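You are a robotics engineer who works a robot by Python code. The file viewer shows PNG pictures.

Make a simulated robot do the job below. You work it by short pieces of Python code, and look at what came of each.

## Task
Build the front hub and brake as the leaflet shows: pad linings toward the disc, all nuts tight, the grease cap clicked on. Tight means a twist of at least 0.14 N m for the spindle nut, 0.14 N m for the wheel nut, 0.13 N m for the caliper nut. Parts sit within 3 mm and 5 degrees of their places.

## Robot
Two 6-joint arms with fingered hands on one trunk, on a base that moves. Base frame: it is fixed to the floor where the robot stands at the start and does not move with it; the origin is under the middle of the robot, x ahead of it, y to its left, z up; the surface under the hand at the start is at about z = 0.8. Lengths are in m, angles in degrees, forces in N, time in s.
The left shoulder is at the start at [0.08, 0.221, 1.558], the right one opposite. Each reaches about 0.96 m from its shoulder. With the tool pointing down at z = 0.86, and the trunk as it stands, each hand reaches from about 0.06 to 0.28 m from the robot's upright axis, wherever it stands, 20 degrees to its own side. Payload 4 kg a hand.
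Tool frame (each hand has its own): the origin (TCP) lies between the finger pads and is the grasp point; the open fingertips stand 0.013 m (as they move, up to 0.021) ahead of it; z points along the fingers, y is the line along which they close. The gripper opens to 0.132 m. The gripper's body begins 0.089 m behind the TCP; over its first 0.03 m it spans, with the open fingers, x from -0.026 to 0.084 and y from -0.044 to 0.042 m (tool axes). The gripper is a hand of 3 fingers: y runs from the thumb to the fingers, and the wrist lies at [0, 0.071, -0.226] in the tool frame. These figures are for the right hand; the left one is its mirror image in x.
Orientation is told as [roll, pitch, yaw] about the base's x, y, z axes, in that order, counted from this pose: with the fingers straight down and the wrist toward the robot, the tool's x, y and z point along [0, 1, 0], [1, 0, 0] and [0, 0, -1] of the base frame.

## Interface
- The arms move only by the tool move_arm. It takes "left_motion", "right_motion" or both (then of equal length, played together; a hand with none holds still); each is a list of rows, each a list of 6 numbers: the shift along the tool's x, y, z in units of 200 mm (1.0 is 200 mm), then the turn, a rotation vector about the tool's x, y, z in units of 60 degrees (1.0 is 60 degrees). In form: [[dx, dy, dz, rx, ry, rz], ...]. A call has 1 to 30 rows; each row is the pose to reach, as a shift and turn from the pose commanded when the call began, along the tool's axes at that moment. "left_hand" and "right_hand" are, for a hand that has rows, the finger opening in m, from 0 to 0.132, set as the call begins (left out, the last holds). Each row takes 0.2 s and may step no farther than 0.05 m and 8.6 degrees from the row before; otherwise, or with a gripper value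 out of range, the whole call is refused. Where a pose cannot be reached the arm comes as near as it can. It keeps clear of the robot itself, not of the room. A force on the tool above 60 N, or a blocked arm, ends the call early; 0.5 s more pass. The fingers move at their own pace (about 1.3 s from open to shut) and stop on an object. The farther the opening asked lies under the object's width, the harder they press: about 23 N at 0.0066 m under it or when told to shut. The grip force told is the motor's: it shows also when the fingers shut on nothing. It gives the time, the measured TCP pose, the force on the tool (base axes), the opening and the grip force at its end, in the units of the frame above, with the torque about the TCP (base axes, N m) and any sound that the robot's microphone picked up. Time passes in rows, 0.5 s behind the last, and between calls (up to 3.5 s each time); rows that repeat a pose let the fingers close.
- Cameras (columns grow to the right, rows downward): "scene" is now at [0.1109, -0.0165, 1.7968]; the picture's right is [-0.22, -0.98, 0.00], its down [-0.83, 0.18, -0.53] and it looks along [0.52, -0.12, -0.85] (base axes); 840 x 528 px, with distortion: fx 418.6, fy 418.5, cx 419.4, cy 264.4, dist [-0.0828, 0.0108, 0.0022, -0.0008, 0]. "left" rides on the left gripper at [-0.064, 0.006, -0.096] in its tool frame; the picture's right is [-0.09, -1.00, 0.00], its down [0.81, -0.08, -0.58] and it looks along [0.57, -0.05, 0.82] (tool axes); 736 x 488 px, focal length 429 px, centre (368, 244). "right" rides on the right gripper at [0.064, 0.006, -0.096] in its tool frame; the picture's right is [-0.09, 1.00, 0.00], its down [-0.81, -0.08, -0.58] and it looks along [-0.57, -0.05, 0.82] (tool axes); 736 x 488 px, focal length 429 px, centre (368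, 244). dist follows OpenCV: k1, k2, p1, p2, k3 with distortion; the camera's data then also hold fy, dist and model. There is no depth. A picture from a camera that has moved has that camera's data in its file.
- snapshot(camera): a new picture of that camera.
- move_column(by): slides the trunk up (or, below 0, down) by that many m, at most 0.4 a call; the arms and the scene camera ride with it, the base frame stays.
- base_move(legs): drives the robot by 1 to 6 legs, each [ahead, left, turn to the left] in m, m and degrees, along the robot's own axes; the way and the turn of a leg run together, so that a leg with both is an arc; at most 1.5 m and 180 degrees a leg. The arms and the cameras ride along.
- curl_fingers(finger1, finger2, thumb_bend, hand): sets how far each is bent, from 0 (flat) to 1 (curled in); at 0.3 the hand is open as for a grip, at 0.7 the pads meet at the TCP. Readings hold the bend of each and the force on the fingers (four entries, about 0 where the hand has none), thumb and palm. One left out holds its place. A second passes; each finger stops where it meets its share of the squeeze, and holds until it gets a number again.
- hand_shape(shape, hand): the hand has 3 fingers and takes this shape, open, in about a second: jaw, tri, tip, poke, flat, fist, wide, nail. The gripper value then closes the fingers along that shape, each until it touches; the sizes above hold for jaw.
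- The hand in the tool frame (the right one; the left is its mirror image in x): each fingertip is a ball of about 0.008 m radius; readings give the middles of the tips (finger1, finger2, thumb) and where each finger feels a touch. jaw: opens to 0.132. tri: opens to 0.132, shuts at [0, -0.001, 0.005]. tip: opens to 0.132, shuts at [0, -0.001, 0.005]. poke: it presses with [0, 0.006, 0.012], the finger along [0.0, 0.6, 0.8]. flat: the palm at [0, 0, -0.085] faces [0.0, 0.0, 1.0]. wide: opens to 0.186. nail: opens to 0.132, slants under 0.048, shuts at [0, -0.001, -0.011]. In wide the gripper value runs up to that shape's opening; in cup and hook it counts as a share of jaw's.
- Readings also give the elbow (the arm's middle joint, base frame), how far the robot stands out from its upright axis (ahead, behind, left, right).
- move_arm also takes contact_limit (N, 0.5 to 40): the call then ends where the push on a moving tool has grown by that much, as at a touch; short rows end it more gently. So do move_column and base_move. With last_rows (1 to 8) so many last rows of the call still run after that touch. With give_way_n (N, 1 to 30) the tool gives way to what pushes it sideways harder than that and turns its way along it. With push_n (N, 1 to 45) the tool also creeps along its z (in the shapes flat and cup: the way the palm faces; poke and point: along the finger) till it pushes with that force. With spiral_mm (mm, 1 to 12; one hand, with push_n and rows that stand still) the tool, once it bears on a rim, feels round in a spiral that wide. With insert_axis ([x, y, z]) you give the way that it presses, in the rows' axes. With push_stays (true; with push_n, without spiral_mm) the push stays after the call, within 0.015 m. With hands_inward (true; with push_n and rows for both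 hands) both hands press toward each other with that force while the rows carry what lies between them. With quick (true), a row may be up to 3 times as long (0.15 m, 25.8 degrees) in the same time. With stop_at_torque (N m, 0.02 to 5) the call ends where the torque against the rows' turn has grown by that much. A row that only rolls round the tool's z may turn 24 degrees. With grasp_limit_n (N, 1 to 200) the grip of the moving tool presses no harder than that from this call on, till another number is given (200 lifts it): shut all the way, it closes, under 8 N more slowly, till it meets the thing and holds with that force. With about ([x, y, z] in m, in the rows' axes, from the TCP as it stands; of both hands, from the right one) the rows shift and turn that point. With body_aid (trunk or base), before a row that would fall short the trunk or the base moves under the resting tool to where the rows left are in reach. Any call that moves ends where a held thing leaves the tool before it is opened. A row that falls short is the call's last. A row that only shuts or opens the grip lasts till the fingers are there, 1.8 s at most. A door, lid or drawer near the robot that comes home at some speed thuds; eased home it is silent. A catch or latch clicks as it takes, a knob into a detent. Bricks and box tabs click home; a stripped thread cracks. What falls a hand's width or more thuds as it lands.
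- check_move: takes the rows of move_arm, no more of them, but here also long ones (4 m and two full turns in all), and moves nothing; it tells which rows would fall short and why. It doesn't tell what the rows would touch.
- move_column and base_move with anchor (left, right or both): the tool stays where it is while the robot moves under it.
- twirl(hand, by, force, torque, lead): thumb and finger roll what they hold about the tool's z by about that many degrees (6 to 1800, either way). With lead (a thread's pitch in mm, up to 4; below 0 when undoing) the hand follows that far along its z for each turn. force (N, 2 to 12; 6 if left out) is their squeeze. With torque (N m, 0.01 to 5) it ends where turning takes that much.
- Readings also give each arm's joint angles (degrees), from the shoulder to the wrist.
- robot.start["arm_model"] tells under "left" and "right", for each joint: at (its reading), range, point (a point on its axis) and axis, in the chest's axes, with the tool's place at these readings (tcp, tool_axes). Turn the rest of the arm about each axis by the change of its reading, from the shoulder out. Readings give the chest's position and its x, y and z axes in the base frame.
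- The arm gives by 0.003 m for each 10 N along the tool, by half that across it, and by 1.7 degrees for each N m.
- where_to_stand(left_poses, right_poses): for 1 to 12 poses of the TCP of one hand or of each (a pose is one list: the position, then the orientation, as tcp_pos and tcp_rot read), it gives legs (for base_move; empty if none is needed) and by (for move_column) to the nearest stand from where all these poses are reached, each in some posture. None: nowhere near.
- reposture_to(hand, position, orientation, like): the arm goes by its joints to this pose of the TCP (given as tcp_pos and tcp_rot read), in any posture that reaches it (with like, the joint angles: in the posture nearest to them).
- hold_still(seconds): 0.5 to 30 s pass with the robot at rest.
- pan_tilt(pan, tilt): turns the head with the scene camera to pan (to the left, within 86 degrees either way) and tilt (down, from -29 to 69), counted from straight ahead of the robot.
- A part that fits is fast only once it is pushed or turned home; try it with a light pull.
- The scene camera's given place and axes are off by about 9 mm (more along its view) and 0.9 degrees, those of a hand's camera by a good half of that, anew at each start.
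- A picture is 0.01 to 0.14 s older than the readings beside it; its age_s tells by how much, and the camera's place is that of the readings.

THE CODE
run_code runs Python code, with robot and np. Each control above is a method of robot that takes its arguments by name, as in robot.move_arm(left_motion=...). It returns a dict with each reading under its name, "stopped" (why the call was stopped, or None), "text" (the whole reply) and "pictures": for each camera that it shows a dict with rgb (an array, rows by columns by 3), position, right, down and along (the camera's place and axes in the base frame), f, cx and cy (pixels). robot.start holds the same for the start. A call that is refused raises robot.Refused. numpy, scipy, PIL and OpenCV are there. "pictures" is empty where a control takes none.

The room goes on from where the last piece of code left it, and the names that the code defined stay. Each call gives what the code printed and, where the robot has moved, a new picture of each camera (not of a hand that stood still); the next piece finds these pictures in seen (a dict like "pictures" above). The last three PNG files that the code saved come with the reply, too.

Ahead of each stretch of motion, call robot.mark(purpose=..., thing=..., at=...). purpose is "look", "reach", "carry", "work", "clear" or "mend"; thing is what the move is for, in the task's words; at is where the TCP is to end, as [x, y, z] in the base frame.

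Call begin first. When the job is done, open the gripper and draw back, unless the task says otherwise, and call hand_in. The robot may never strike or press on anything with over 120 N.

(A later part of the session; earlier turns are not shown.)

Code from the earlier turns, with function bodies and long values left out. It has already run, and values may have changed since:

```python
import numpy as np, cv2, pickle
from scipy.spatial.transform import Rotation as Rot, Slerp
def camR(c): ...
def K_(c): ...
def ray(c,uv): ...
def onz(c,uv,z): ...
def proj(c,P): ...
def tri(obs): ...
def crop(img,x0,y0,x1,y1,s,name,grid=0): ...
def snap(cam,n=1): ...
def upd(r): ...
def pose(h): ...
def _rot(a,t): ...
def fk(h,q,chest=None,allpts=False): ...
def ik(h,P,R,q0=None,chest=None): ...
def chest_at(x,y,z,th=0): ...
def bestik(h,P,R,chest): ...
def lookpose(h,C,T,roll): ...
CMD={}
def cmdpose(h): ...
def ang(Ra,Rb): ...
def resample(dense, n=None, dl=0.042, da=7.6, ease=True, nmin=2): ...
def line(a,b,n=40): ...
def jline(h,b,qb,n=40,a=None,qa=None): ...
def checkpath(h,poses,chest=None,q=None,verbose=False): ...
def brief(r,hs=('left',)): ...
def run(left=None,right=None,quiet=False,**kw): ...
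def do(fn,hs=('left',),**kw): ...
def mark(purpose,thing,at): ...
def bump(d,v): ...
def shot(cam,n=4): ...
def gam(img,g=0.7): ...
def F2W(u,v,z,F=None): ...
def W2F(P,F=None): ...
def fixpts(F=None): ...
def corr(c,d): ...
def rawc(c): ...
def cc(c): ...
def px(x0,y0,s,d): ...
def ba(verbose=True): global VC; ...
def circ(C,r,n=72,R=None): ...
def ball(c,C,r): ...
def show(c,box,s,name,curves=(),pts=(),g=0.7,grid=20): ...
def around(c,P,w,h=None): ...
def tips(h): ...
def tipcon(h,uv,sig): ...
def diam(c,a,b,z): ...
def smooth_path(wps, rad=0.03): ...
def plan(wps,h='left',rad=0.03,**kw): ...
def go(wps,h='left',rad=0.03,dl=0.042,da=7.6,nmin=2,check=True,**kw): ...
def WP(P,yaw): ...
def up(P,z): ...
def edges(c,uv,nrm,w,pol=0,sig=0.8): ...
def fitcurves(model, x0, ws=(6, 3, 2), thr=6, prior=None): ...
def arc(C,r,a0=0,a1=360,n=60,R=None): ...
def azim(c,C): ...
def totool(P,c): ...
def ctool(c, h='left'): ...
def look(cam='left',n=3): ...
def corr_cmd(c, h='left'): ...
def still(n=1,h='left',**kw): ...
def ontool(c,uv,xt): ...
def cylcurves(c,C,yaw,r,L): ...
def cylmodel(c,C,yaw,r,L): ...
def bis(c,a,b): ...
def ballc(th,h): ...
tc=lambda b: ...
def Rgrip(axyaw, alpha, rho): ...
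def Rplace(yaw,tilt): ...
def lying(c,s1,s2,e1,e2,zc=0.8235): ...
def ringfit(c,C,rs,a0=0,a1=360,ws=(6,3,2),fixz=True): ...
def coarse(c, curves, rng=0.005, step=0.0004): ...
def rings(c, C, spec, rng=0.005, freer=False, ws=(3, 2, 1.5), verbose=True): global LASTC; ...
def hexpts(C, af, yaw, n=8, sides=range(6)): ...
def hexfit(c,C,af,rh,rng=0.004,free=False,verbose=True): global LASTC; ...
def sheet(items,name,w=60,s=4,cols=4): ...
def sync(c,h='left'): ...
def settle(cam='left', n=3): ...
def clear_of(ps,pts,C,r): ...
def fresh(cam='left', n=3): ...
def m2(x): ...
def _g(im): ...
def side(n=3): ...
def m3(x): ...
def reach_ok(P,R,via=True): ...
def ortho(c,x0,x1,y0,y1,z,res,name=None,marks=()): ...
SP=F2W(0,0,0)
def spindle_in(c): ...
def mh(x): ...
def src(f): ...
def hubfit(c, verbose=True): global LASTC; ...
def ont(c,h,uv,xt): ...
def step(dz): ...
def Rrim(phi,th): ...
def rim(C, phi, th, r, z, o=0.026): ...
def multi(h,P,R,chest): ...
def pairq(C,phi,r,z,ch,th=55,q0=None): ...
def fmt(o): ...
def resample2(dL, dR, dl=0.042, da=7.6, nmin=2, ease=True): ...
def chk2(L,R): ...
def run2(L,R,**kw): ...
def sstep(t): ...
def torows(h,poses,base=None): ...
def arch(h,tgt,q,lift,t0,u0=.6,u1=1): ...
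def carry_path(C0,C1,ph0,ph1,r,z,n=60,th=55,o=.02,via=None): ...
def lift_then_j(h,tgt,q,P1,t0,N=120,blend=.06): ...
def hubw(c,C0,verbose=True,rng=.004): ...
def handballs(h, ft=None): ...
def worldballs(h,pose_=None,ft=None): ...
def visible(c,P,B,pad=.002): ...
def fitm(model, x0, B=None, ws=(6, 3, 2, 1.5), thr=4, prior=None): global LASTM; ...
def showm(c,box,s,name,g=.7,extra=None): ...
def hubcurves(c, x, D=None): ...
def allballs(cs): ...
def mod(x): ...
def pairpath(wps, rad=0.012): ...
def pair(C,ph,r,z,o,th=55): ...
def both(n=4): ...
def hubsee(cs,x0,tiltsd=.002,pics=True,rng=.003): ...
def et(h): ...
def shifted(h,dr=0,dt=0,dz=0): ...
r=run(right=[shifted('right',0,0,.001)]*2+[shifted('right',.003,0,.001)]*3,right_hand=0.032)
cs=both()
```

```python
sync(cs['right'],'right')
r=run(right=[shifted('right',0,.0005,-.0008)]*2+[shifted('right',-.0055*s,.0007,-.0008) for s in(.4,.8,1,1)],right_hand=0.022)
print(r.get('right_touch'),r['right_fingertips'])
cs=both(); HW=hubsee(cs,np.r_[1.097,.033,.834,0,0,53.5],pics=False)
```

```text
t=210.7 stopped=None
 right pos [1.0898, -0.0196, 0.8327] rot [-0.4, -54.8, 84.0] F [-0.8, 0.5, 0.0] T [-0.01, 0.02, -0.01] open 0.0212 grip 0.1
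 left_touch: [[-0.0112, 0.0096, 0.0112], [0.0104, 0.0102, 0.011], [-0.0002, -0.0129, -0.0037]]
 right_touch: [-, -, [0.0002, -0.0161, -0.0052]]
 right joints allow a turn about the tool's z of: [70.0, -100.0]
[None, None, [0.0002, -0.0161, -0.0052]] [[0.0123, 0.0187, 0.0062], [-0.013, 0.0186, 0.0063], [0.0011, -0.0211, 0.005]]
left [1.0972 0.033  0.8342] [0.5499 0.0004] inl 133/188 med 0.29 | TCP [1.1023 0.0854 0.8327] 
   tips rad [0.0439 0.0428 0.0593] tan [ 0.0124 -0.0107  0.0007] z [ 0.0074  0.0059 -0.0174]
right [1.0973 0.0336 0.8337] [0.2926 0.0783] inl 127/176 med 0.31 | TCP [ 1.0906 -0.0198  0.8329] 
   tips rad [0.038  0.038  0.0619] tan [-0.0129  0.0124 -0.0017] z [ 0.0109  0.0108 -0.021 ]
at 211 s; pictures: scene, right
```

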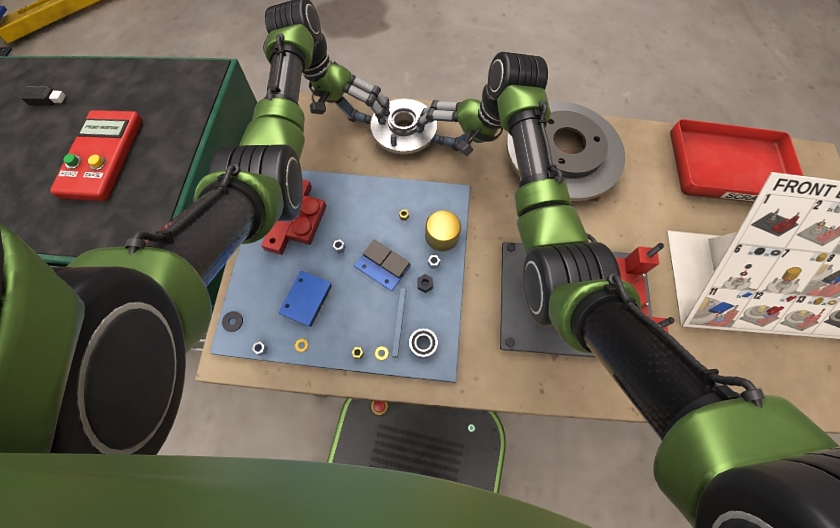

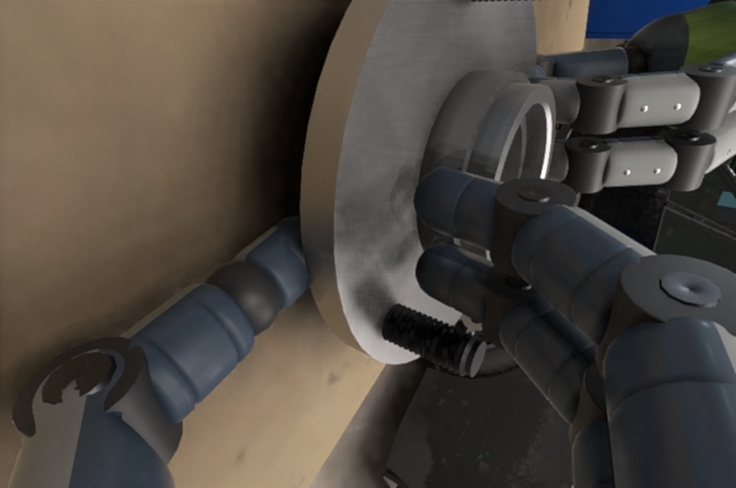

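```python
r=run(right=[shifted('right',-.001)]*3,right_hand=0.013)
print(r.get('right_touch'),r['right_fingertips'],r['right_finger forces'],r['left_finger forces'])
assert r['right_opening']<0.0215 and r['right_grip_force']>10
mark('carry','hub',rim(SP,7.85,55,.06,.87,.018)[0])
r=do('move_column',hs=('left','right'),by=0.02)
for h in CMD:
    if CMD[h] is not None: CMD[h]=(CMD[h][0]+[0,0,.02],CMD[h][1])
for h in('left','right'): print(h,r.get(h+'_touch'),r[h+'_finger forces'],r[h+'_fingertips'])
cs=both(); HW=hubsee(cs,np.r_[1.097,.033,.851,0,0,53.5],tiltsd=.02,pics=True)
```

```text
t=211.7 stopped=None
 right pos [1.092, -0.0183, 0.8322] rot [-0.2, -55.3, 84.0] F [0.2, -0.7, -1.0] T [0.27, -0.06, -0.01] open 0.0176 grip 17.7
 left_mean force: [-0.63, -0.03, 0.04]
 left_touch: [[-0.0121, 0.0088, 0.0112], [0.011, 0.0089, 0.0111], [0.0006, -0.0121, -0.0035]]
 right_mean force: [-0.13, -0.76, -1.7]
 right_touch: [[0.0116, 0.0086, 0.0109], [-0.011, 0.0083, 0.0106], [-0.0001, -0.0127, -0.004]]
 right joints allow a turn about the tool's z of: [70.0, -100.0]
[[0.0116, 0.0086, 0.0109], [-0.011, 0.0083, 0.0106], [-0.0001, -0.0127, -0.004]] [[0.0116, 0.0126, 0.0029], [-0.0121, 0.0125, 0.0025], [-0.0006, -0.016, 0.0027]] [4.2, 5.1, 0.0, 0.0, 16.4, 0.0] [7.6, 7.1, 0.1, 0.0, 17.6, 0.0]
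t=212.8 stopped=None
 left pos [1.1019, 0.0861, 0.852] rot [-0.2, -55.3, -96.7] F [-0.1, -0.3, -4.6] T [-0.39, 0.05, 0.0] open 0.0182 grip 18.5
 right pos [1.092, -0.0184, 0.8547] rot [-0.3, -55.3, 84.0] F [0.0, -0.1, -7.6] T [0.24, 0.01, 0.0] open 0.0168 grip 15.5
 left_touch: [[-0.0114, 0.0086, 0.0105], [0.0122, 0.0089, 0.0104], [0.0001, -0.0135, -0.0036]]
 right_touch: [[0.012, 0.0081, 0.0098], [-0.0107, 0.0084, 0.0107], [-0.0006, -0.0131, -0.0032]]
left [[-0.0114, 0.0086, 0.0105], [0.0122, 0.0089, 0.0104], [0.0001, -0.0135, -0.0036]] [7.1, 6.6, 0.0, 0.1, 18.9, 0.0] [[-0.0115, 0.0123, 0.0021], [0.0118, 0.0124, 0.0028], [0.0002, -0.0169, 0.0035]]
right [[0.012, 0.0081, 0.0098], [-0.0107, 0.0084, 0.0107], [-0.0006, -0.0131, -0.0032]] [3.6, 4.2, 0.1, 0.0, 15.8, 0.0] [[0.0123, 0.0112, 0.0031], [-0.0119, 0.0111, 0.0025], [-0.0006, -0.016, 0.0027]]
left [1.0967 0.035  0.8556] [-0.3392  0.1367] inl 125/186 med 0.37 | TCP [1.1017 0.0872 0.8538] 
   tips rad [0.0437 0.043  0.0591] tan [ 0.0127 -0.0106  0.001 ] z [ 0.0072  0.0068 -0.0176]
right [1.0963 0.032  0.8523] [ 1.9882 -0.4374] inl 31/51 med 0.35 | TCP [ 1.0917 -0.0193  0.8532] 
   tips rad [0.0425 0.043  0.0583] tan [-0.0111  0.0131  0.0019] z [ 0.0083  0.0086 -0.0138]
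at 213 s; pictures: scene, right, left, a.png, b.png
```

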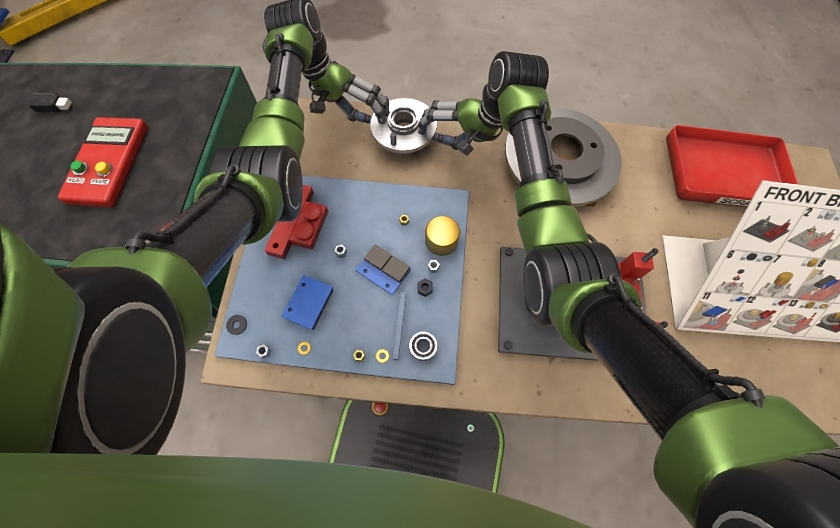

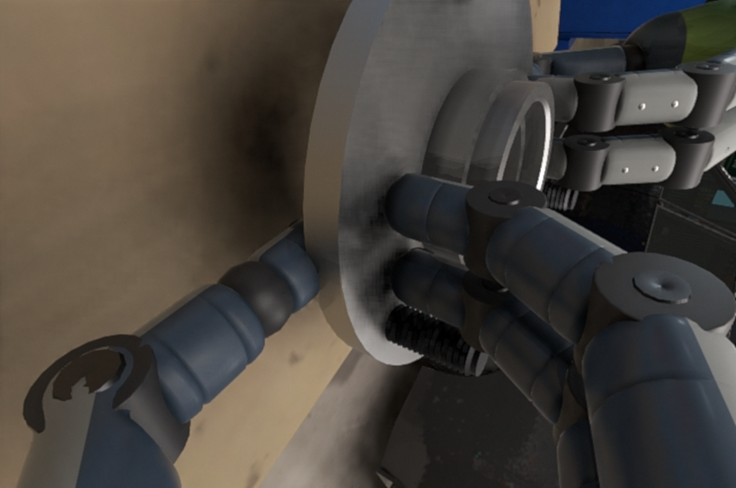

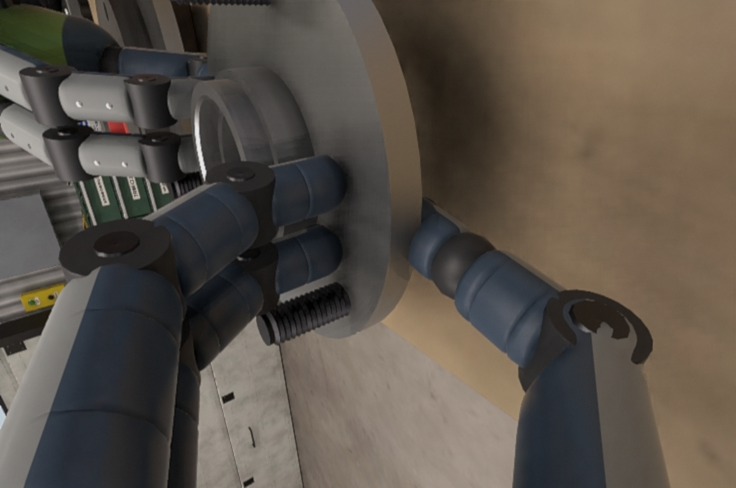

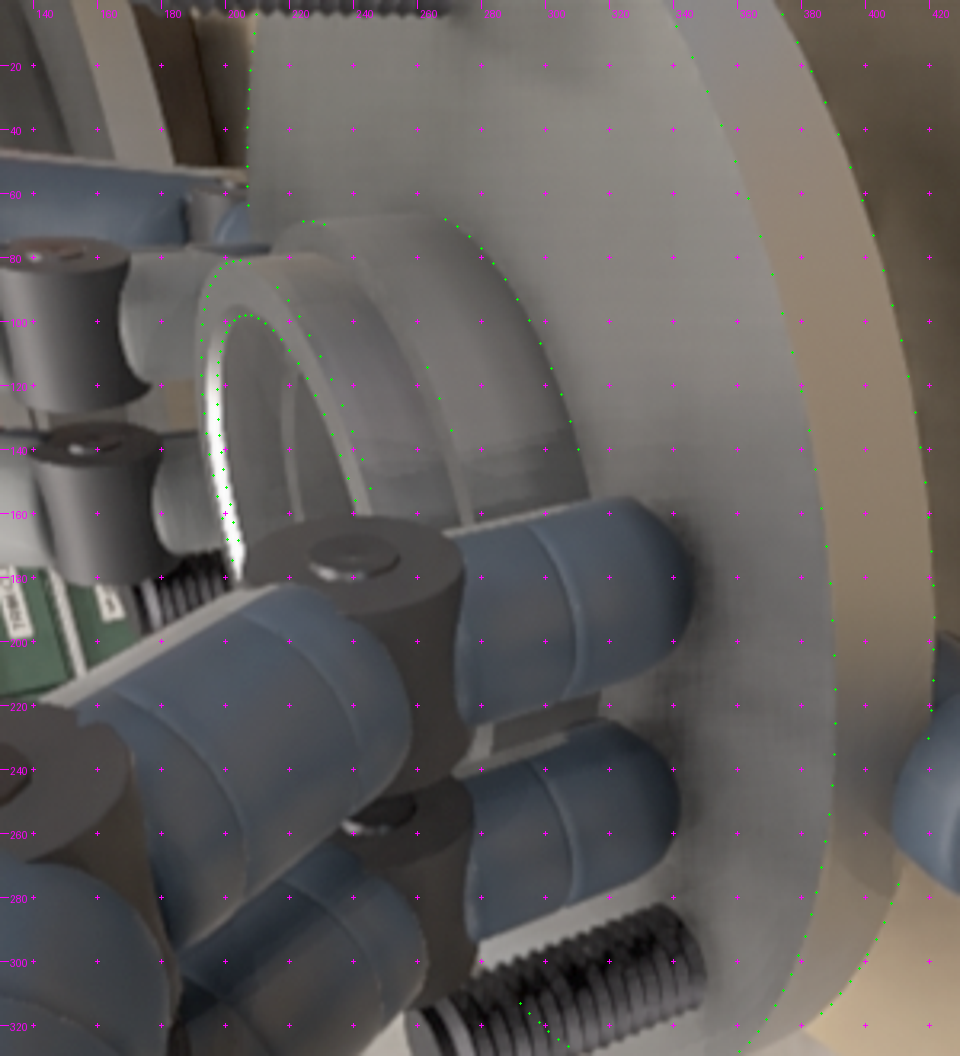

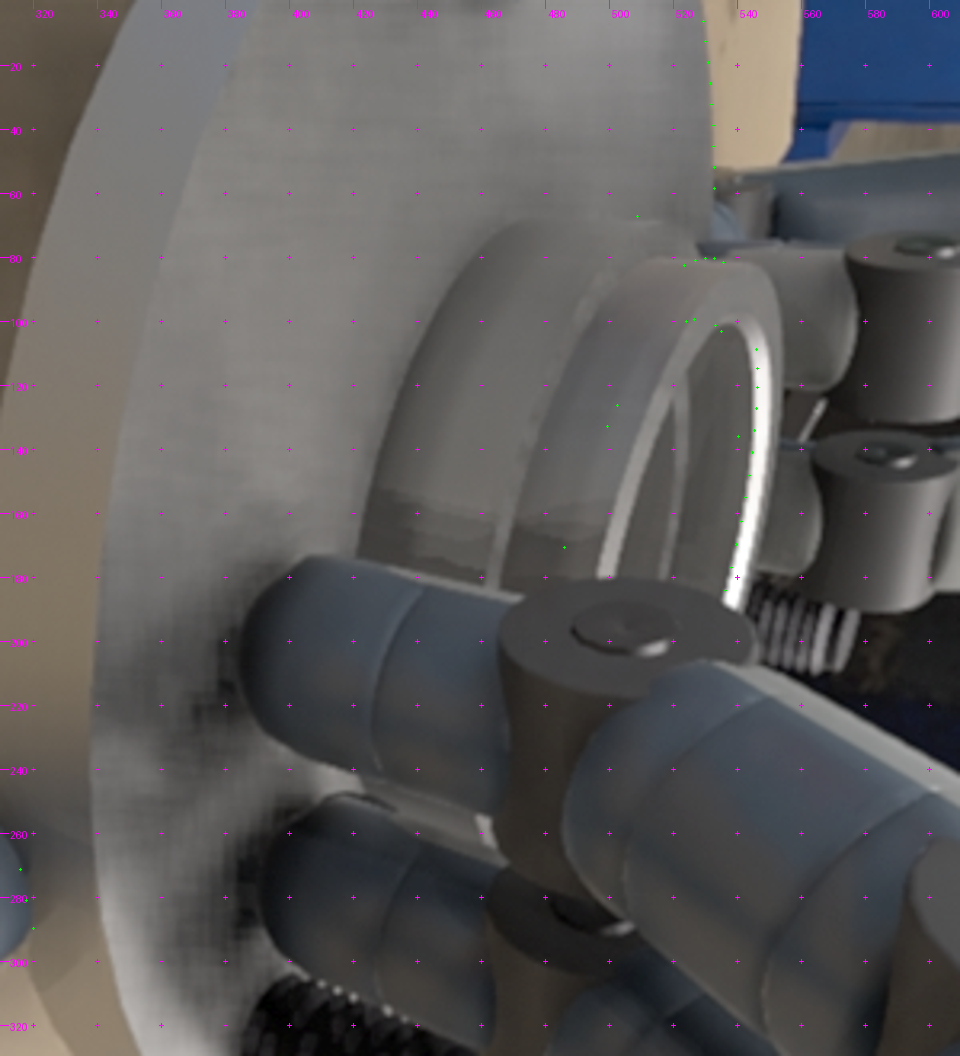

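```python
HW=hubsee(cs,np.r_[1.0967,.0345,.8555,0,0,53.5],tiltsd=.02,pics=False)
r=do('move_column',hs=('left','right'),by=0.165)
for h in('left','right'): print(h,r.get(h+'_touch'),r[h+'_finger forces'])
cs=both(); HW=hubsee(cs,np.r_[1.0967,.0345,1.0205,0,0,53.5],tiltsd=.02,pics=False); print(r['chest position'])
```

```text
left [1.0967 0.035  0.8556] [-0.3267  0.1522] inl 124/184 med 0.35 | TCP [1.1017 0.0872 0.8538] 
   tips rad [0.0436 0.043  0.0591] tan [ 0.0126 -0.0107  0.0009] z [ 0.0071  0.0068 -0.0177]
right [1.0978 0.034  0.8544] [-0.6154  0.1522] inl 124/179 med 0.39 | TCP [ 1.0917 -0.0193  0.8532] 
   tips rad [0.0447 0.0452 0.0605] tan [-0.0124  0.0118  0.0005] z [ 0.0062  0.0065 -0.0159]
t=215.5 stopped=None
 left pos [1.1035, 0.0867, 1.0164] rot [0.0, -54.9, -96.6] F [0.3, 0.6, -4.9] T [-0.33, 0.05, 0.01] open 0.0182 grip 18.5
 right pos [1.0923, -0.0183, 1.0165] rot [-0.4, -55.0, 83.8] F [-1.2, -0.9, -8.3] T [0.16, -0.05, 0.01] open 0.0161 grip 10.6
 left_touch: [[-0.0116, 0.0088, 0.0114], [0.0117, 0.0093, 0.0114], [-0.0001, -0.0145, -0.004]]
 right_touch: [[0.0122, 0.0055, 0.0078], [-0.0105, 0.0066, 0.009], [0.0001, -0.0152, -0.0037]]
left [[-0.0116, 0.0088, 0.0114], [0.0117, 0.0093, 0.0114], [-0.0001, -0.0145, -0.004]] [6.4, 6.0, 0.0, 0.0, 17.3, 0.0]
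right [[0.0122, 0.0055, 0.0078], [-0.0105, 0.0066, 0.009], [0.0001, -0.0152, -0.0037]] [1.2, 1.7, 0.1, 0.0, 11.4, 0.0]
left [1.0981 0.035  1.0183] [0.2866 0.2796] inl 125/174 med 0.42 | TCP [1.1028 0.0873 1.0172] 
   tips rad [0.0437 0.0431 0.0593] tan [ 0.0128 -0.0105  0.0012] z [ 0.0078  0.0075 -0.0169]
right [1.0993 0.0337 1.0181] [-0.097   0.3158] inl 103/177 med 0.58 | TCP [ 1.0935 -0.0193  1.0166] 
   tips rad [0.0439 0.0449 0.0595] tan [-0.0114  0.0121  0.0001] z [ 0.0055  0.0062 -0.0171]
[0.433, -0.136, 1.4742]
at 216 s; pictures: scene, right, left
```

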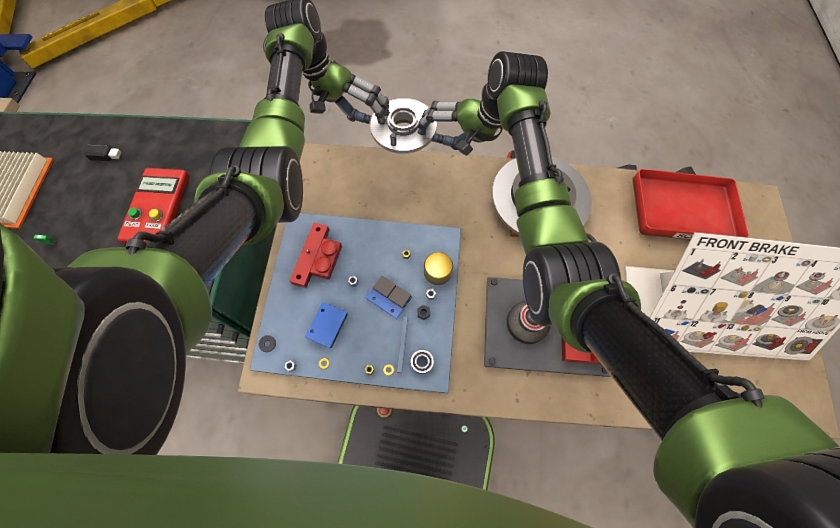

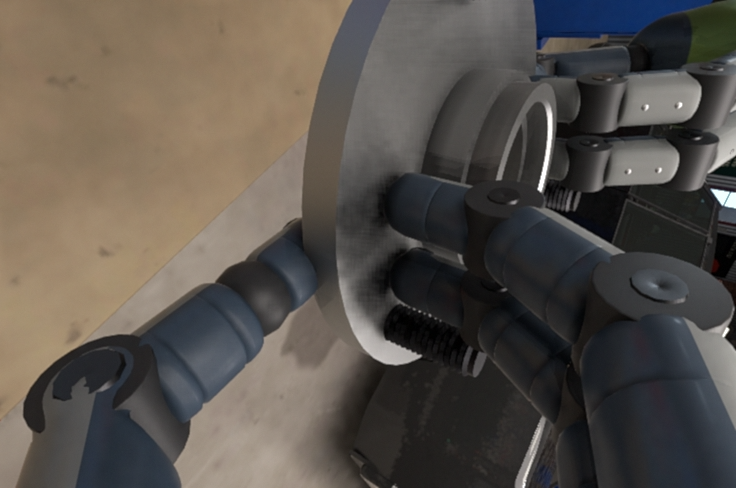

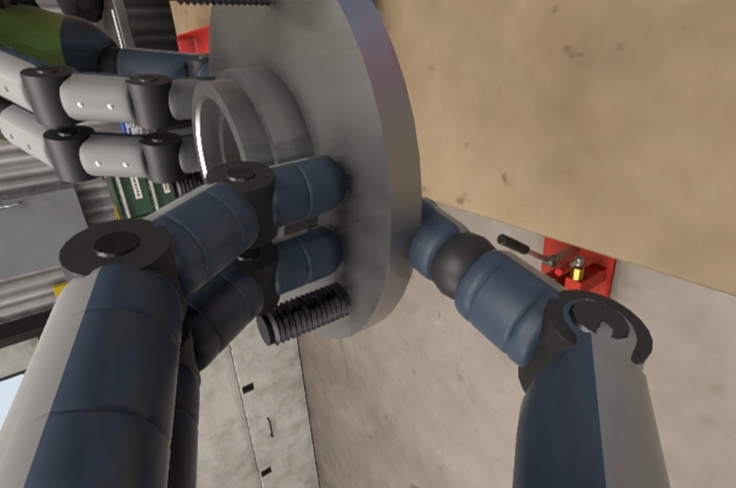

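```python
for h in cs: sync(cs[h],h)
def rigid(C0,C1,dyaw,n=80,zfun=None,tilt=(0,0),base=None):
    C0=np.array(C0,float); C1=np.array(C1,float); out=[]
    for h in('left','right'):
        p,R=(base or {}).get(h) or cmdpose(h); d=[]
        for t in np.linspace(0,1,n):
            Q=Rot.from_rotvec([tilt[0]*t,tilt[1]*t,0]).as_matrix()@_rot([0,0,1],dyaw*t); C=C0+(C1-C0)*t
            if zfun: C[2]=C0[2]+(C1[2]-C0[2])*zfun(t)
            d.append((C+Q@(p-C0),Q@R))
        out.append(d)
    return out
C0=(HW['left'][:3]+HW['right'][:3])/2; C1=up(SP,0.990); print(C0,SP)
L,Rr=resample2(*rigid(C0,C1,-75.6),dl=.022,da=4); print(len(L),checkpath('left',L),checkpath('right',Rr)); t=chk2(L,Rr); assert t.startswith('every'),t
Cm=(C0+C1)/2
L,Rr=resample2(*rigid(C0,Cm,-37.8),dl=.024,da=4); print(len(L))
r=run(left=[cmdpose('left')]+L,right=[cmdpose('right')]+Rr,left_hand=0.0095,right_hand=0.0095)
for h in('left','right'): print(h,r.get(h+'_touch'),r[h+'_finger forces'])
cs=both(); HW=hubsee(cs,np.r_[Cm,0,0,15.7],tiltsd=.02,pics=False)
```

```text
[1.0987 0.0344 1.0182] [ 0.8034 -0.3075  0.    ]
24 {'err': np.float64(0.0), 'margin': np.float64(8.7), 'jump': np.float64(2.6), 'elbow': 50, 'q': array([ -37.,   40.,    0.,   51.,   10., -101., -135.])} {'err': np.float64(0.0), 'margin': np.float64(6.5), 'jump': np.float64(7.1), 'elbow': 64, 'q': array([-12., -46.,   0., 140.,  -1., -80.,   4.])}
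12
!! off from commanded left [-0.0037 -0.0015 -0.0001] 0.5417204778575465
!! off from commanded right [-0.0043  0.0009  0.0034] 0.3919445786235482
t=219.6 stopped=None
 left pos [0.9831, -0.0988, 1.003] rot [-0.9, -55.4, -133.7] F [-2.3, 0.6, -6.6] T [-0.38, 0.28, -0.1] open 0.0180 grip 22.7
 right pos [0.9098, -0.1749, 1.0059] rot [-0.5, -55.3, 46.2] F [2.8, -0.1, -6.4] T [0.36, -0.31, -0.09] open 0.0159 grip 22.6
 left_touch: [[-0.0108, 0.0091, 0.0107], [0.0123, 0.0076, 0.0119], [-0.0003, -0.0157, -0.0057]]
 right_touch: [[0.0127, 0.0095, 0.011], [-0.0089, 0.0087, 0.0105], [0.0, -0.0131, -0.0032]]
 left joints allow a turn about the tool's z of: [60.0, -20.0]
 right joints allow a turn about the tool's z of: [210.0, -120.0]
left [[-0.0108, 0.0091, 0.0107], [0.0123, 0.0076, 0.0119], [-0.0003, -0.0157, -0.0057]] [7.7, 8.2, 0.0, 0.0, 22.5, 0.0]
right [[0.0127, 0.0095, 0.011], [-0.0089, 0.0087, 0.0105], [0.0, -0.0131, -0.0032]] [8.0, 9.4, 0.1, 0.1, 24.1, 0.1]
left [ 0.9479 -0.1352  1.0059] [-0.0952  0.9691] inl 123/182 med 0.45 | TCP [ 0.9839 -0.0976  1.0038] 
   tips rad [0.0434 0.0428 0.0593] tan [ 0.0128 -0.0109  0.0011] z [ 0.0056  0.0065 -0.0178]
right [ 0.9483 -0.1359  1.0065] [-0.2911  1.2378] inl 107/190 med 0.53 | TCP [ 0.9104 -0.1741  1.0057] 
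   tips rad [0.0453 0.0454 0.0607] tan [-0.0123  0.0115 -0.0003] z [ 0.0064  0.0069 -0.0157]
at 220 s; pictures: scene, right, left
```

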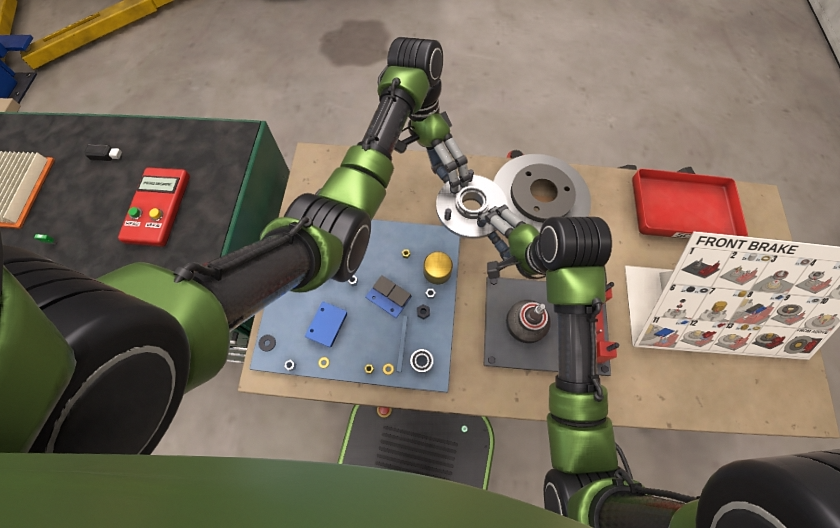

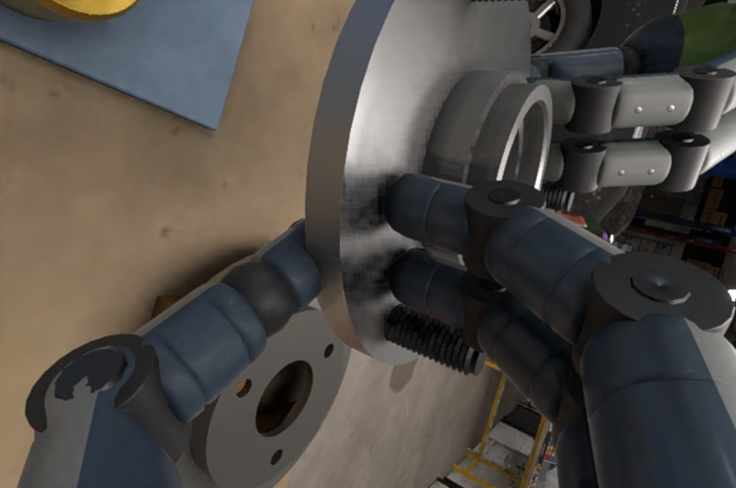

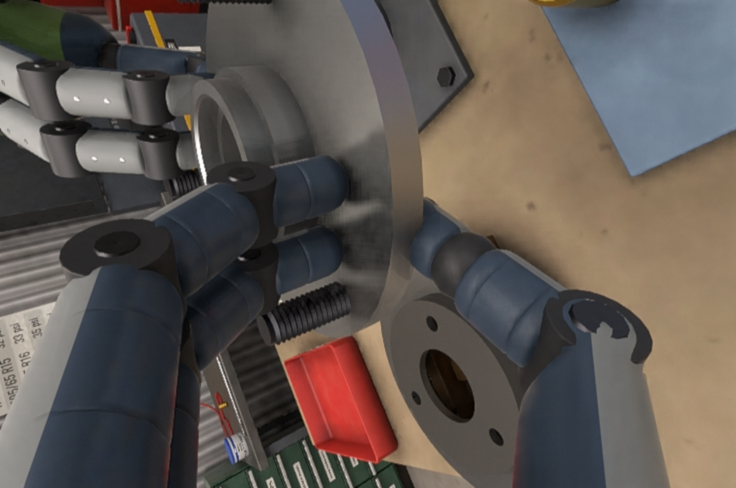

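```python
L,Rr=resample2(*rigid(Cm,C1,-37.8),dl=.022,da=4); t=chk2(L,Rr); assert t.startswith('every'),t
r=run(left=L,right=Rr)
for h in('left','right'): print(h,r.get(h+'_touch'),r[h+'_finger forces'])
cs=both(); HW=hubsee(cs,np.r_[C1,0,0,-22],tiltsd=.02,pics=False); print(r['chest position'],r['right_joint angles'])
```

```text
t=222.8 stopped=None
 left pos [0.8537, -0.2984, 0.9874] rot [-1.7, -55.9, -170.6] F [-3.2, -0.6, -4.7] T [-0.12, 0.62, 0.04] open 0.0173 grip 23.4
 right pos [0.7481, -0.3154, 0.989] rot [-0.5, -55.6, 8.0] F [3.2, 0.7, -9.1] T [0.09, -0.38, -0.02] open 0.0158 grip 21.8
 left_touch: [[-0.0111, 0.009, 0.0116], [0.012, 0.0097, 0.0122], [0.0008, -0.0141, -0.0043]]
 right_touch: [[0.014, 0.0076, 0.0113], [-0.0073, 0.0083, 0.011], [-0.0001, -0.0125, -0.0023]]
 left joints allow a turn about the tool's z of: [40.0, -40.0]
 right joints allow a turn about the tool's z of: [30.0, -180.0]
left [[-0.0111, 0.009, 0.0116], [0.012, 0.0097, 0.0122], [0.0008, -0.0141, -0.0043]] [8.7, 12.1, 0.1, 0.1, 25.3, 0.0]
right [[0.014, 0.0076, 0.0113], [-0.0073, 0.0083, 0.011], [-0.0001, -0.0125, -0.0023]] [6.9, 7.7, 0.0, 0.1, 23.4, 0.0]
left [ 0.8033 -0.3069  0.9902] [0.7912 1.427 ] inl 132/187 med 0.37 | TCP [ 0.8555 -0.2981  0.9879] 
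   tips rad [0.0431 0.0438 0.0591] tan [ 0.014  -0.0099  0.0024] z [ 0.006   0.0061 -0.0173]
right [ 0.802  -0.308   0.9907] [0.8153 1.6676] inl 122/176 med 0.39 | TCP [ 0.7481 -0.3154  0.9905] 
   tips rad [0.046  0.0461 0.0613] tan [-0.0117  0.0121  0.0003] z [ 0.0071  0.0076 -0.0151]
[0.4294, -0.1399, 1.4743] [-15.4, -46.2, 0.0, 140.8, -2.5, -79.0, 7.8]
at 223 s; pictures: scene, right, left
```

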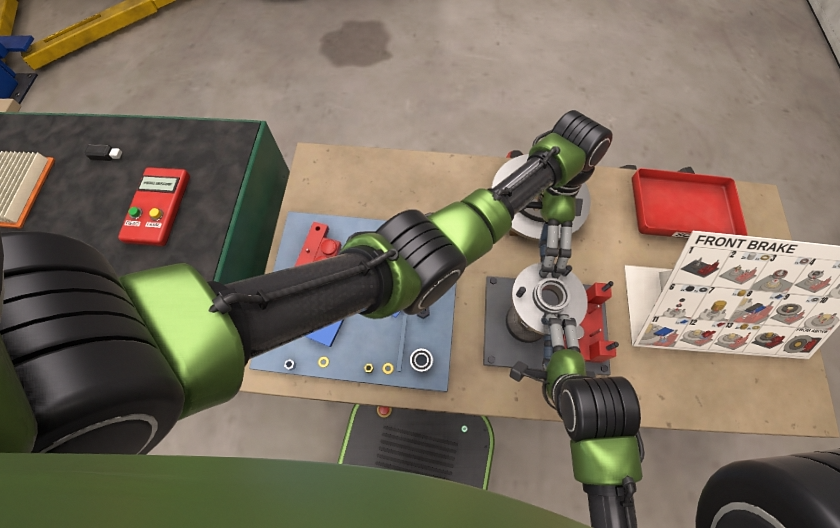

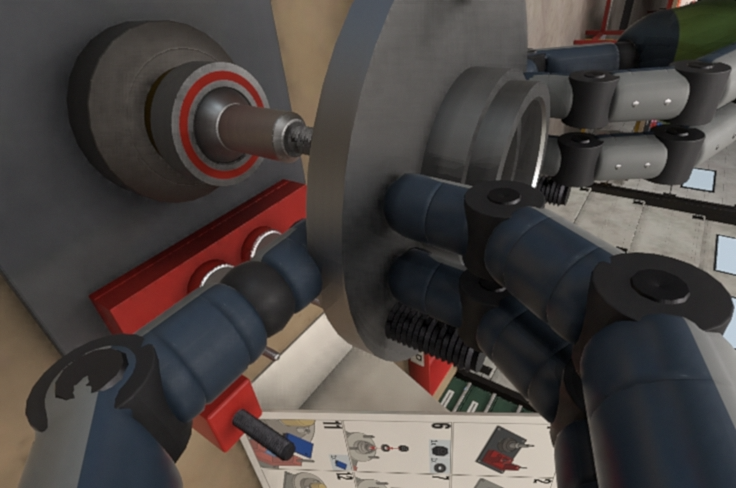

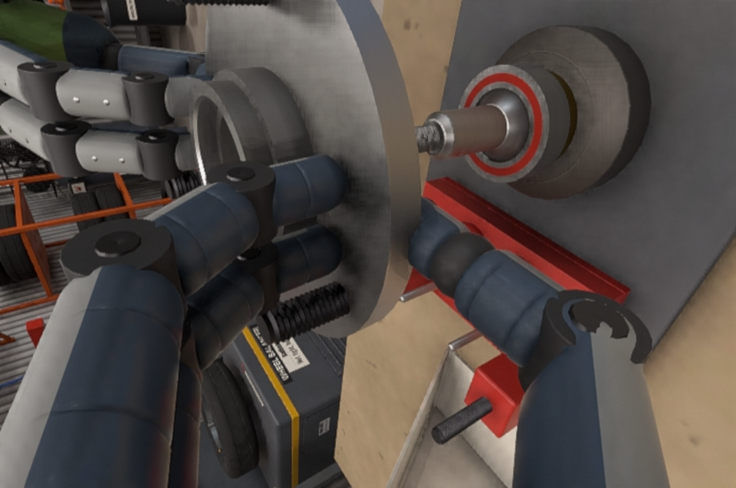

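```python
SD=dict(rb=.0458,zb=.8305,rB=.0275,zB=.868,ro=.0232,ri=.0195,rs=.0115)
def spcurves(c,x,D=None):
    D=D or SD; C=np.r_[x[:2],0]; dz=x[2]; az=azim(c,up(C,.85))
    A=lambda r,z,a0,a1,n=50: arc(up(C,z+dz),r,az+a0,az+a1,n=n)
    o=[A(D['rb'],.81,-55,55),A(D['rB'],D['zB'],-150,150,70),A(D['ro'],D['zB'],-140,140,60),A(D['ri'],D['zB'],-130,130,60),A(D['rb'],D['zb'],62,110,20),A(D['rb'],D['zb'],-110,-62,20)]
    v=np.cross([0,0,1],c['position']-C); v/=np.linalg.norm(v)
    for sg in(1,-1): o.append(C+sg*D['rs']*v+np.linspace(.885,.907,14)[:,None]*[0,0,1]+[0,0,dz])
    return [(c,P) for P in o]
B=allballs(cs); ks=['rB','ro','ri','rs','zb']
def mod(x):
    D=dict(SD); D.update(zip(ks,x[6:])); return spcurves(cs['left'],x[:3],D)+spcurves(cs['right'],x[3:6],D)
x,q=fitm(mod,np.r_[SP,SP,[SD[k] for k in ks]],B,ws=(7,5,3,2,1.5),prior=[.01,.01,.002]*2+[.003]*5); print(x[:3],x[3:6],dict(zip(ks,x[6:].round(4))),q)
showm(cs['left'],(410,10,670,220),4,'a.png'); showm(cs['right'],(55,10,315,220),4,'b.png')
```

```text
[ 0.8038 -0.3076 -0.0004] [ 0.8034 -0.3088 -0.0009] {'rB': np.float64(0.0253), 'ro': np.float64(0.0215), 'ri': np.float64(0.0185), 'rs': np.float64(0.0109), 'zb': np.float64(0.8309)} inl 548/611 med 0.19
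at 223 s; pictures: a.png, b.png
```

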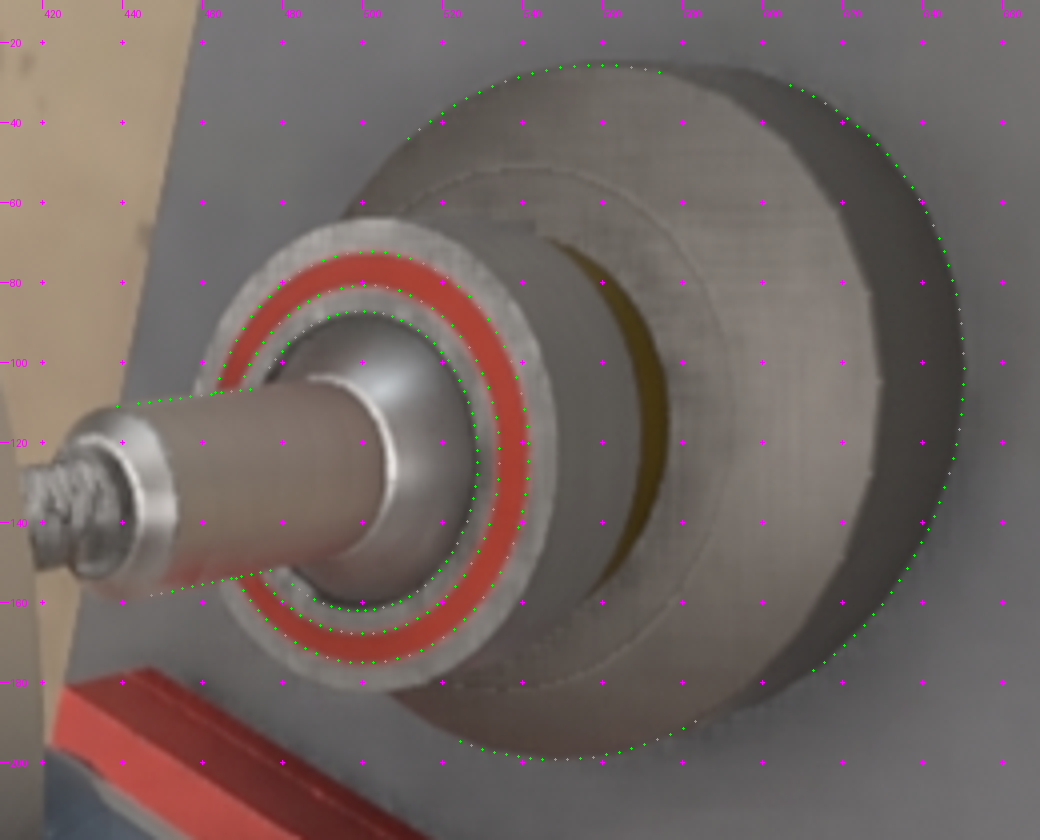

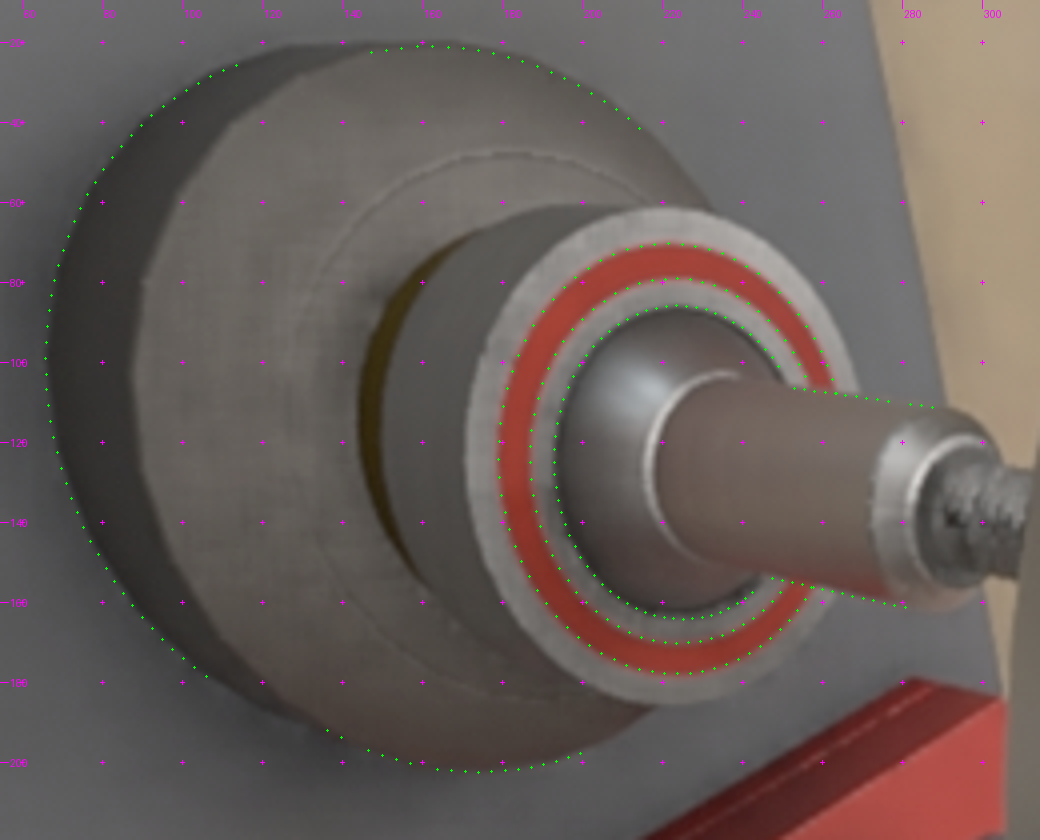

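```python
SD.update(rB=.0253,ro=.0215,ri=.0185,rs=.0109,zb=.8309)
def spsee(cs,nc=None,x0=None):
    B=allballs(cs); o={}
    for h in cs:
        x,q=fitm(lambda x:[spcurves(cs[h],x)[i] for i in (nc or range(8))],SP if x0 is None else x0,B,ws=(5,3,2,1.5),prior=[.01,.01,.0015]); o[h]=x; print('spindle',h,x,q)
    return o
Ch=(HW['left'][:3]+HW['right'][:3])/2; tl=(HW['left'][3:5]+HW['right'][3:5])/2
C2=Ch+[.001,-.0007,-.03]
L,Rr=resample2(*rigid(Ch,C2,0,tilt=-tl),dl=.008,da=2); t=chk2(L,Rr); assert t.startswith('every'),t
r=run(left=L,right=Rr,contact_limit=6)
cs=both(); HW=hubsee(cs,np.r_[C2,0,0,-22],tiltsd=.02,pics=False); SW=spsee(cs,[0,1,2,3,4,5])
print([ (HW[h][:2]-SW[h][:2]) for h in cs])
```

```text
!! off from commanded right [-0.0025  0.0002  0.0031] 0.5400667680501158
t=224.7 stopped=None
 left pos [0.8545, -0.301, 0.9601] rot [0.2, -54.4, -172.4] F [-2.2, -0.3, -5.4] T [-0.14, 0.61, 0.02] open 0.0173 grip 23.1
 right pos [0.7487, -0.3163, 0.9602] rot [-2.5, -56.8, 9.9] F [2.2, 1.2, -8.8] T [0.11, -0.41, 0.03] open 0.0158 grip 21.8
 left_touch: [[-0.0112, 0.0095, 0.012], [0.0111, 0.0098, 0.0119], [-0.0007, -0.0136, -0.0039]]
 right_touch: [[0.0138, 0.0077, 0.0111], [-0.0074, 0.0083, 0.0108], [0.0, -0.0132, -0.0012]]
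 left joints allow a turn about the tool's z of: [40.0, -30.0]
 right joints allow a turn about the tool's z of: [30.0, -180.0]
left [ 0.8042 -0.3068  0.9635] [ 1.0622 -0.8349] inl 89/139 med 0.37 | TCP [ 0.8538 -0.2997  0.9618] 
   tips rad [0.0403 0.0407 0.0568] tan [ 0.0124 -0.0115  0.0001] z [ 0.0063  0.0068 -0.0165]
right [ 0.8034 -0.3082  0.9618] [-0.1029 -0.0292] inl 119/174 med 0.42 | TCP [ 0.7494 -0.3154  0.9602] 
   tips rad [0.0463 0.0454 0.061 ] tan [-0.0114  0.0126  0.0012] z [ 0.0057  0.0052 -0.0166]
spindle left [ 0.8023 -0.308   0.001 ] inl 258/277 med 0.15
spindle right [ 0.8049 -0.3077 -0.0007] inl 215/277 med 0.25
[array([0.0018, 0.0012]), array([-0.0016, -0.0005])]
at 225 s; pictures: scene, right, left
```

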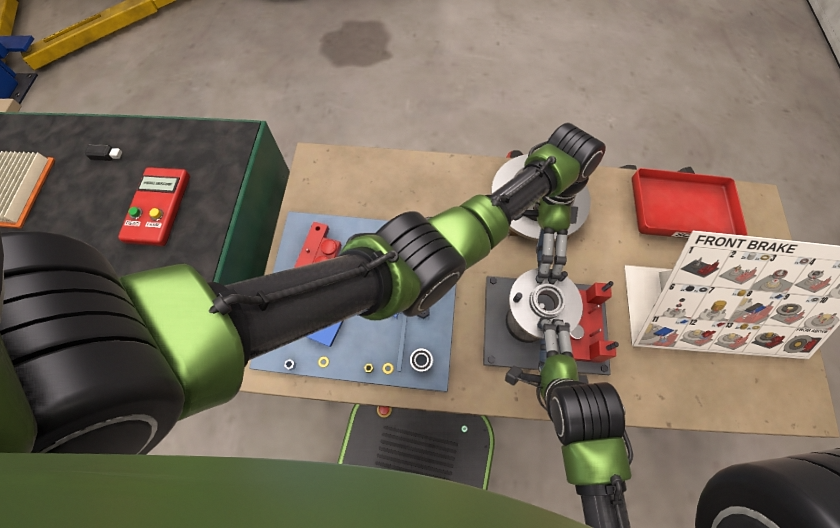

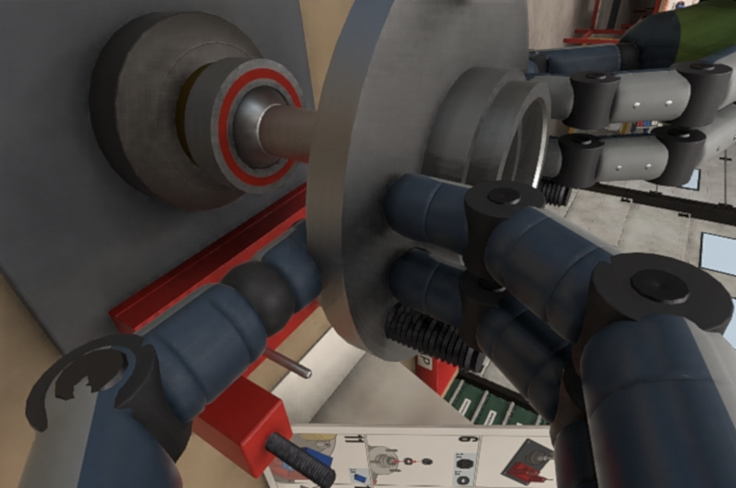

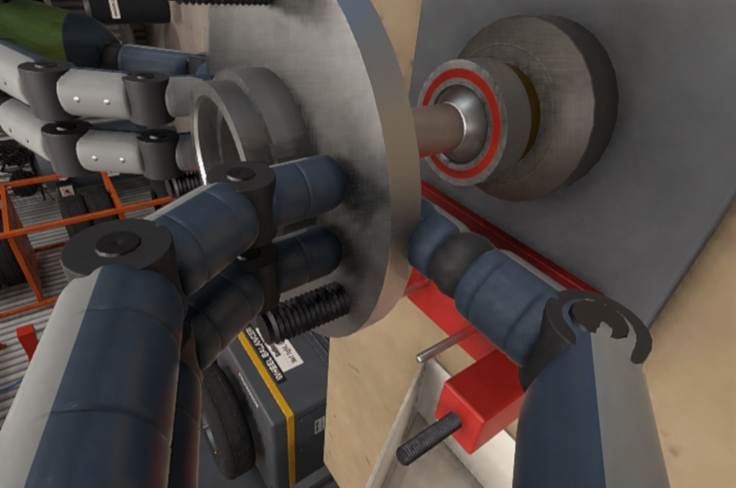

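```python
def partsee(cs,curvefn,x0s,tiltsd=.02,ws=(6,4,2.5,1.5)):
    B=allballs(cs); out={}
    for h in cs:
        best=None
        for dz in(0,-.0015,.0015):
            for dr in(0,-.0015,.0015):
                e=-ctool(cs[h],h)[1][:,2]*[1,1,0]; x1=np.array(x0s[h] if isinstance(x0s,dict) else x0s,float); x1[:3]+=e*dr+[0,0,dz]
                x,q=fitm(lambda x:curvefn(cs[h],x),x1,B,ws=ws,prior=[.01,.01,.01,tiltsd,tiltsd,.01]); n=int(q.split()[1].split('/')[0])
                if best is None or n>best[0]: best=(n,x,q)
        out[h]=best[1]; print(h,best[1][:3],np.degrees(best[1][3:5]),best[2],'in tool',totool2(best[1][:3],cs[h],h))
    return out
def totool2(P,c,h): p,R=ctool(c,h); return R.T@(np.array(P)-p)
hc=lambda c,x:hubcurves(c,x)[:6]
HW=partsee(cs,hc,np.r_[.803,-.3078,.9622,0,0,-22]); print([ (HW[h][:2]-SW[h][:2]) for h in cs])
r=do('move_column',hs=('left','right'),by=-0.045,contact_limit=6)
for h in CMD:
    if CMD[h] is not None: CMD[h]=(CMD[h][0]+[0,0,-.045],CMD[h][1])
cs=both(); HW=partsee(cs,hc,{h:HW[h]+[0,0,-.045,0,0,0] for h in cs}); SW=spsee(cs,[0,4,5]); print([ (HW[h][:2]-SW[h][:2]) for h in cs])
```

```text
left [ 0.8015 -0.3084  0.9628] [-0.1891 -0.191 ] inl 134/186 med 0.38 in tool [0.0015 0.0316 0.0426]
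right [ 0.8033 -0.3081  0.9618] [-0.0748  0.0029] inl 120/179 med 0.44 in tool [-0.      0.0311  0.0447]
[array([-0.0008, -0.0004]), array([-0.0016, -0.0004])]
t=228.1 stopped=None
 left pos [0.8534, -0.2984, 0.9146] rot [0.0, -54.5, -172.2] F [-4.9, -0.9, -5.4] T [-0.11, 0.62, -0.01] open 0.0173 grip 22.4
 right pos [0.748, -0.317, 0.9146] rot [-2.6, -56.9, 9.9] F [4.2, 0.7, -9.3] T [0.08, -0.47, -0.06] open 0.0158 grip 21.7
 left_touch: [[-0.0112, 0.0088, 0.0119], [0.011, 0.0096, 0.0119], [-0.0004, -0.0136, -0.0036]]
 right_touch: [[0.0154, 0.0085, 0.0114], [-0.0077, 0.008, 0.0102], [0.0002, -0.0123, -0.002]]
left [ 0.802  -0.3095  0.9173] [ 0.08   -0.2471] inl 138/183 med 0.33 in tool [0.0013 0.0317 0.0425]
right [ 0.8018 -0.3095  0.9172] [0.1794 0.004 ] inl 115/182 med 0.41 in tool [0.0002 0.0312 0.0446]
spindle left [ 0.8029 -0.3091  0.0004] inl 63/74 med 0.22
spindle right [ 0.8037 -0.3088  0.0002] inl 72/79 med 0.24
[array([-0.0009, -0.0004]), array([-0.0019, -0.0008])]
at 228 s; pictures: scene, right, left
```

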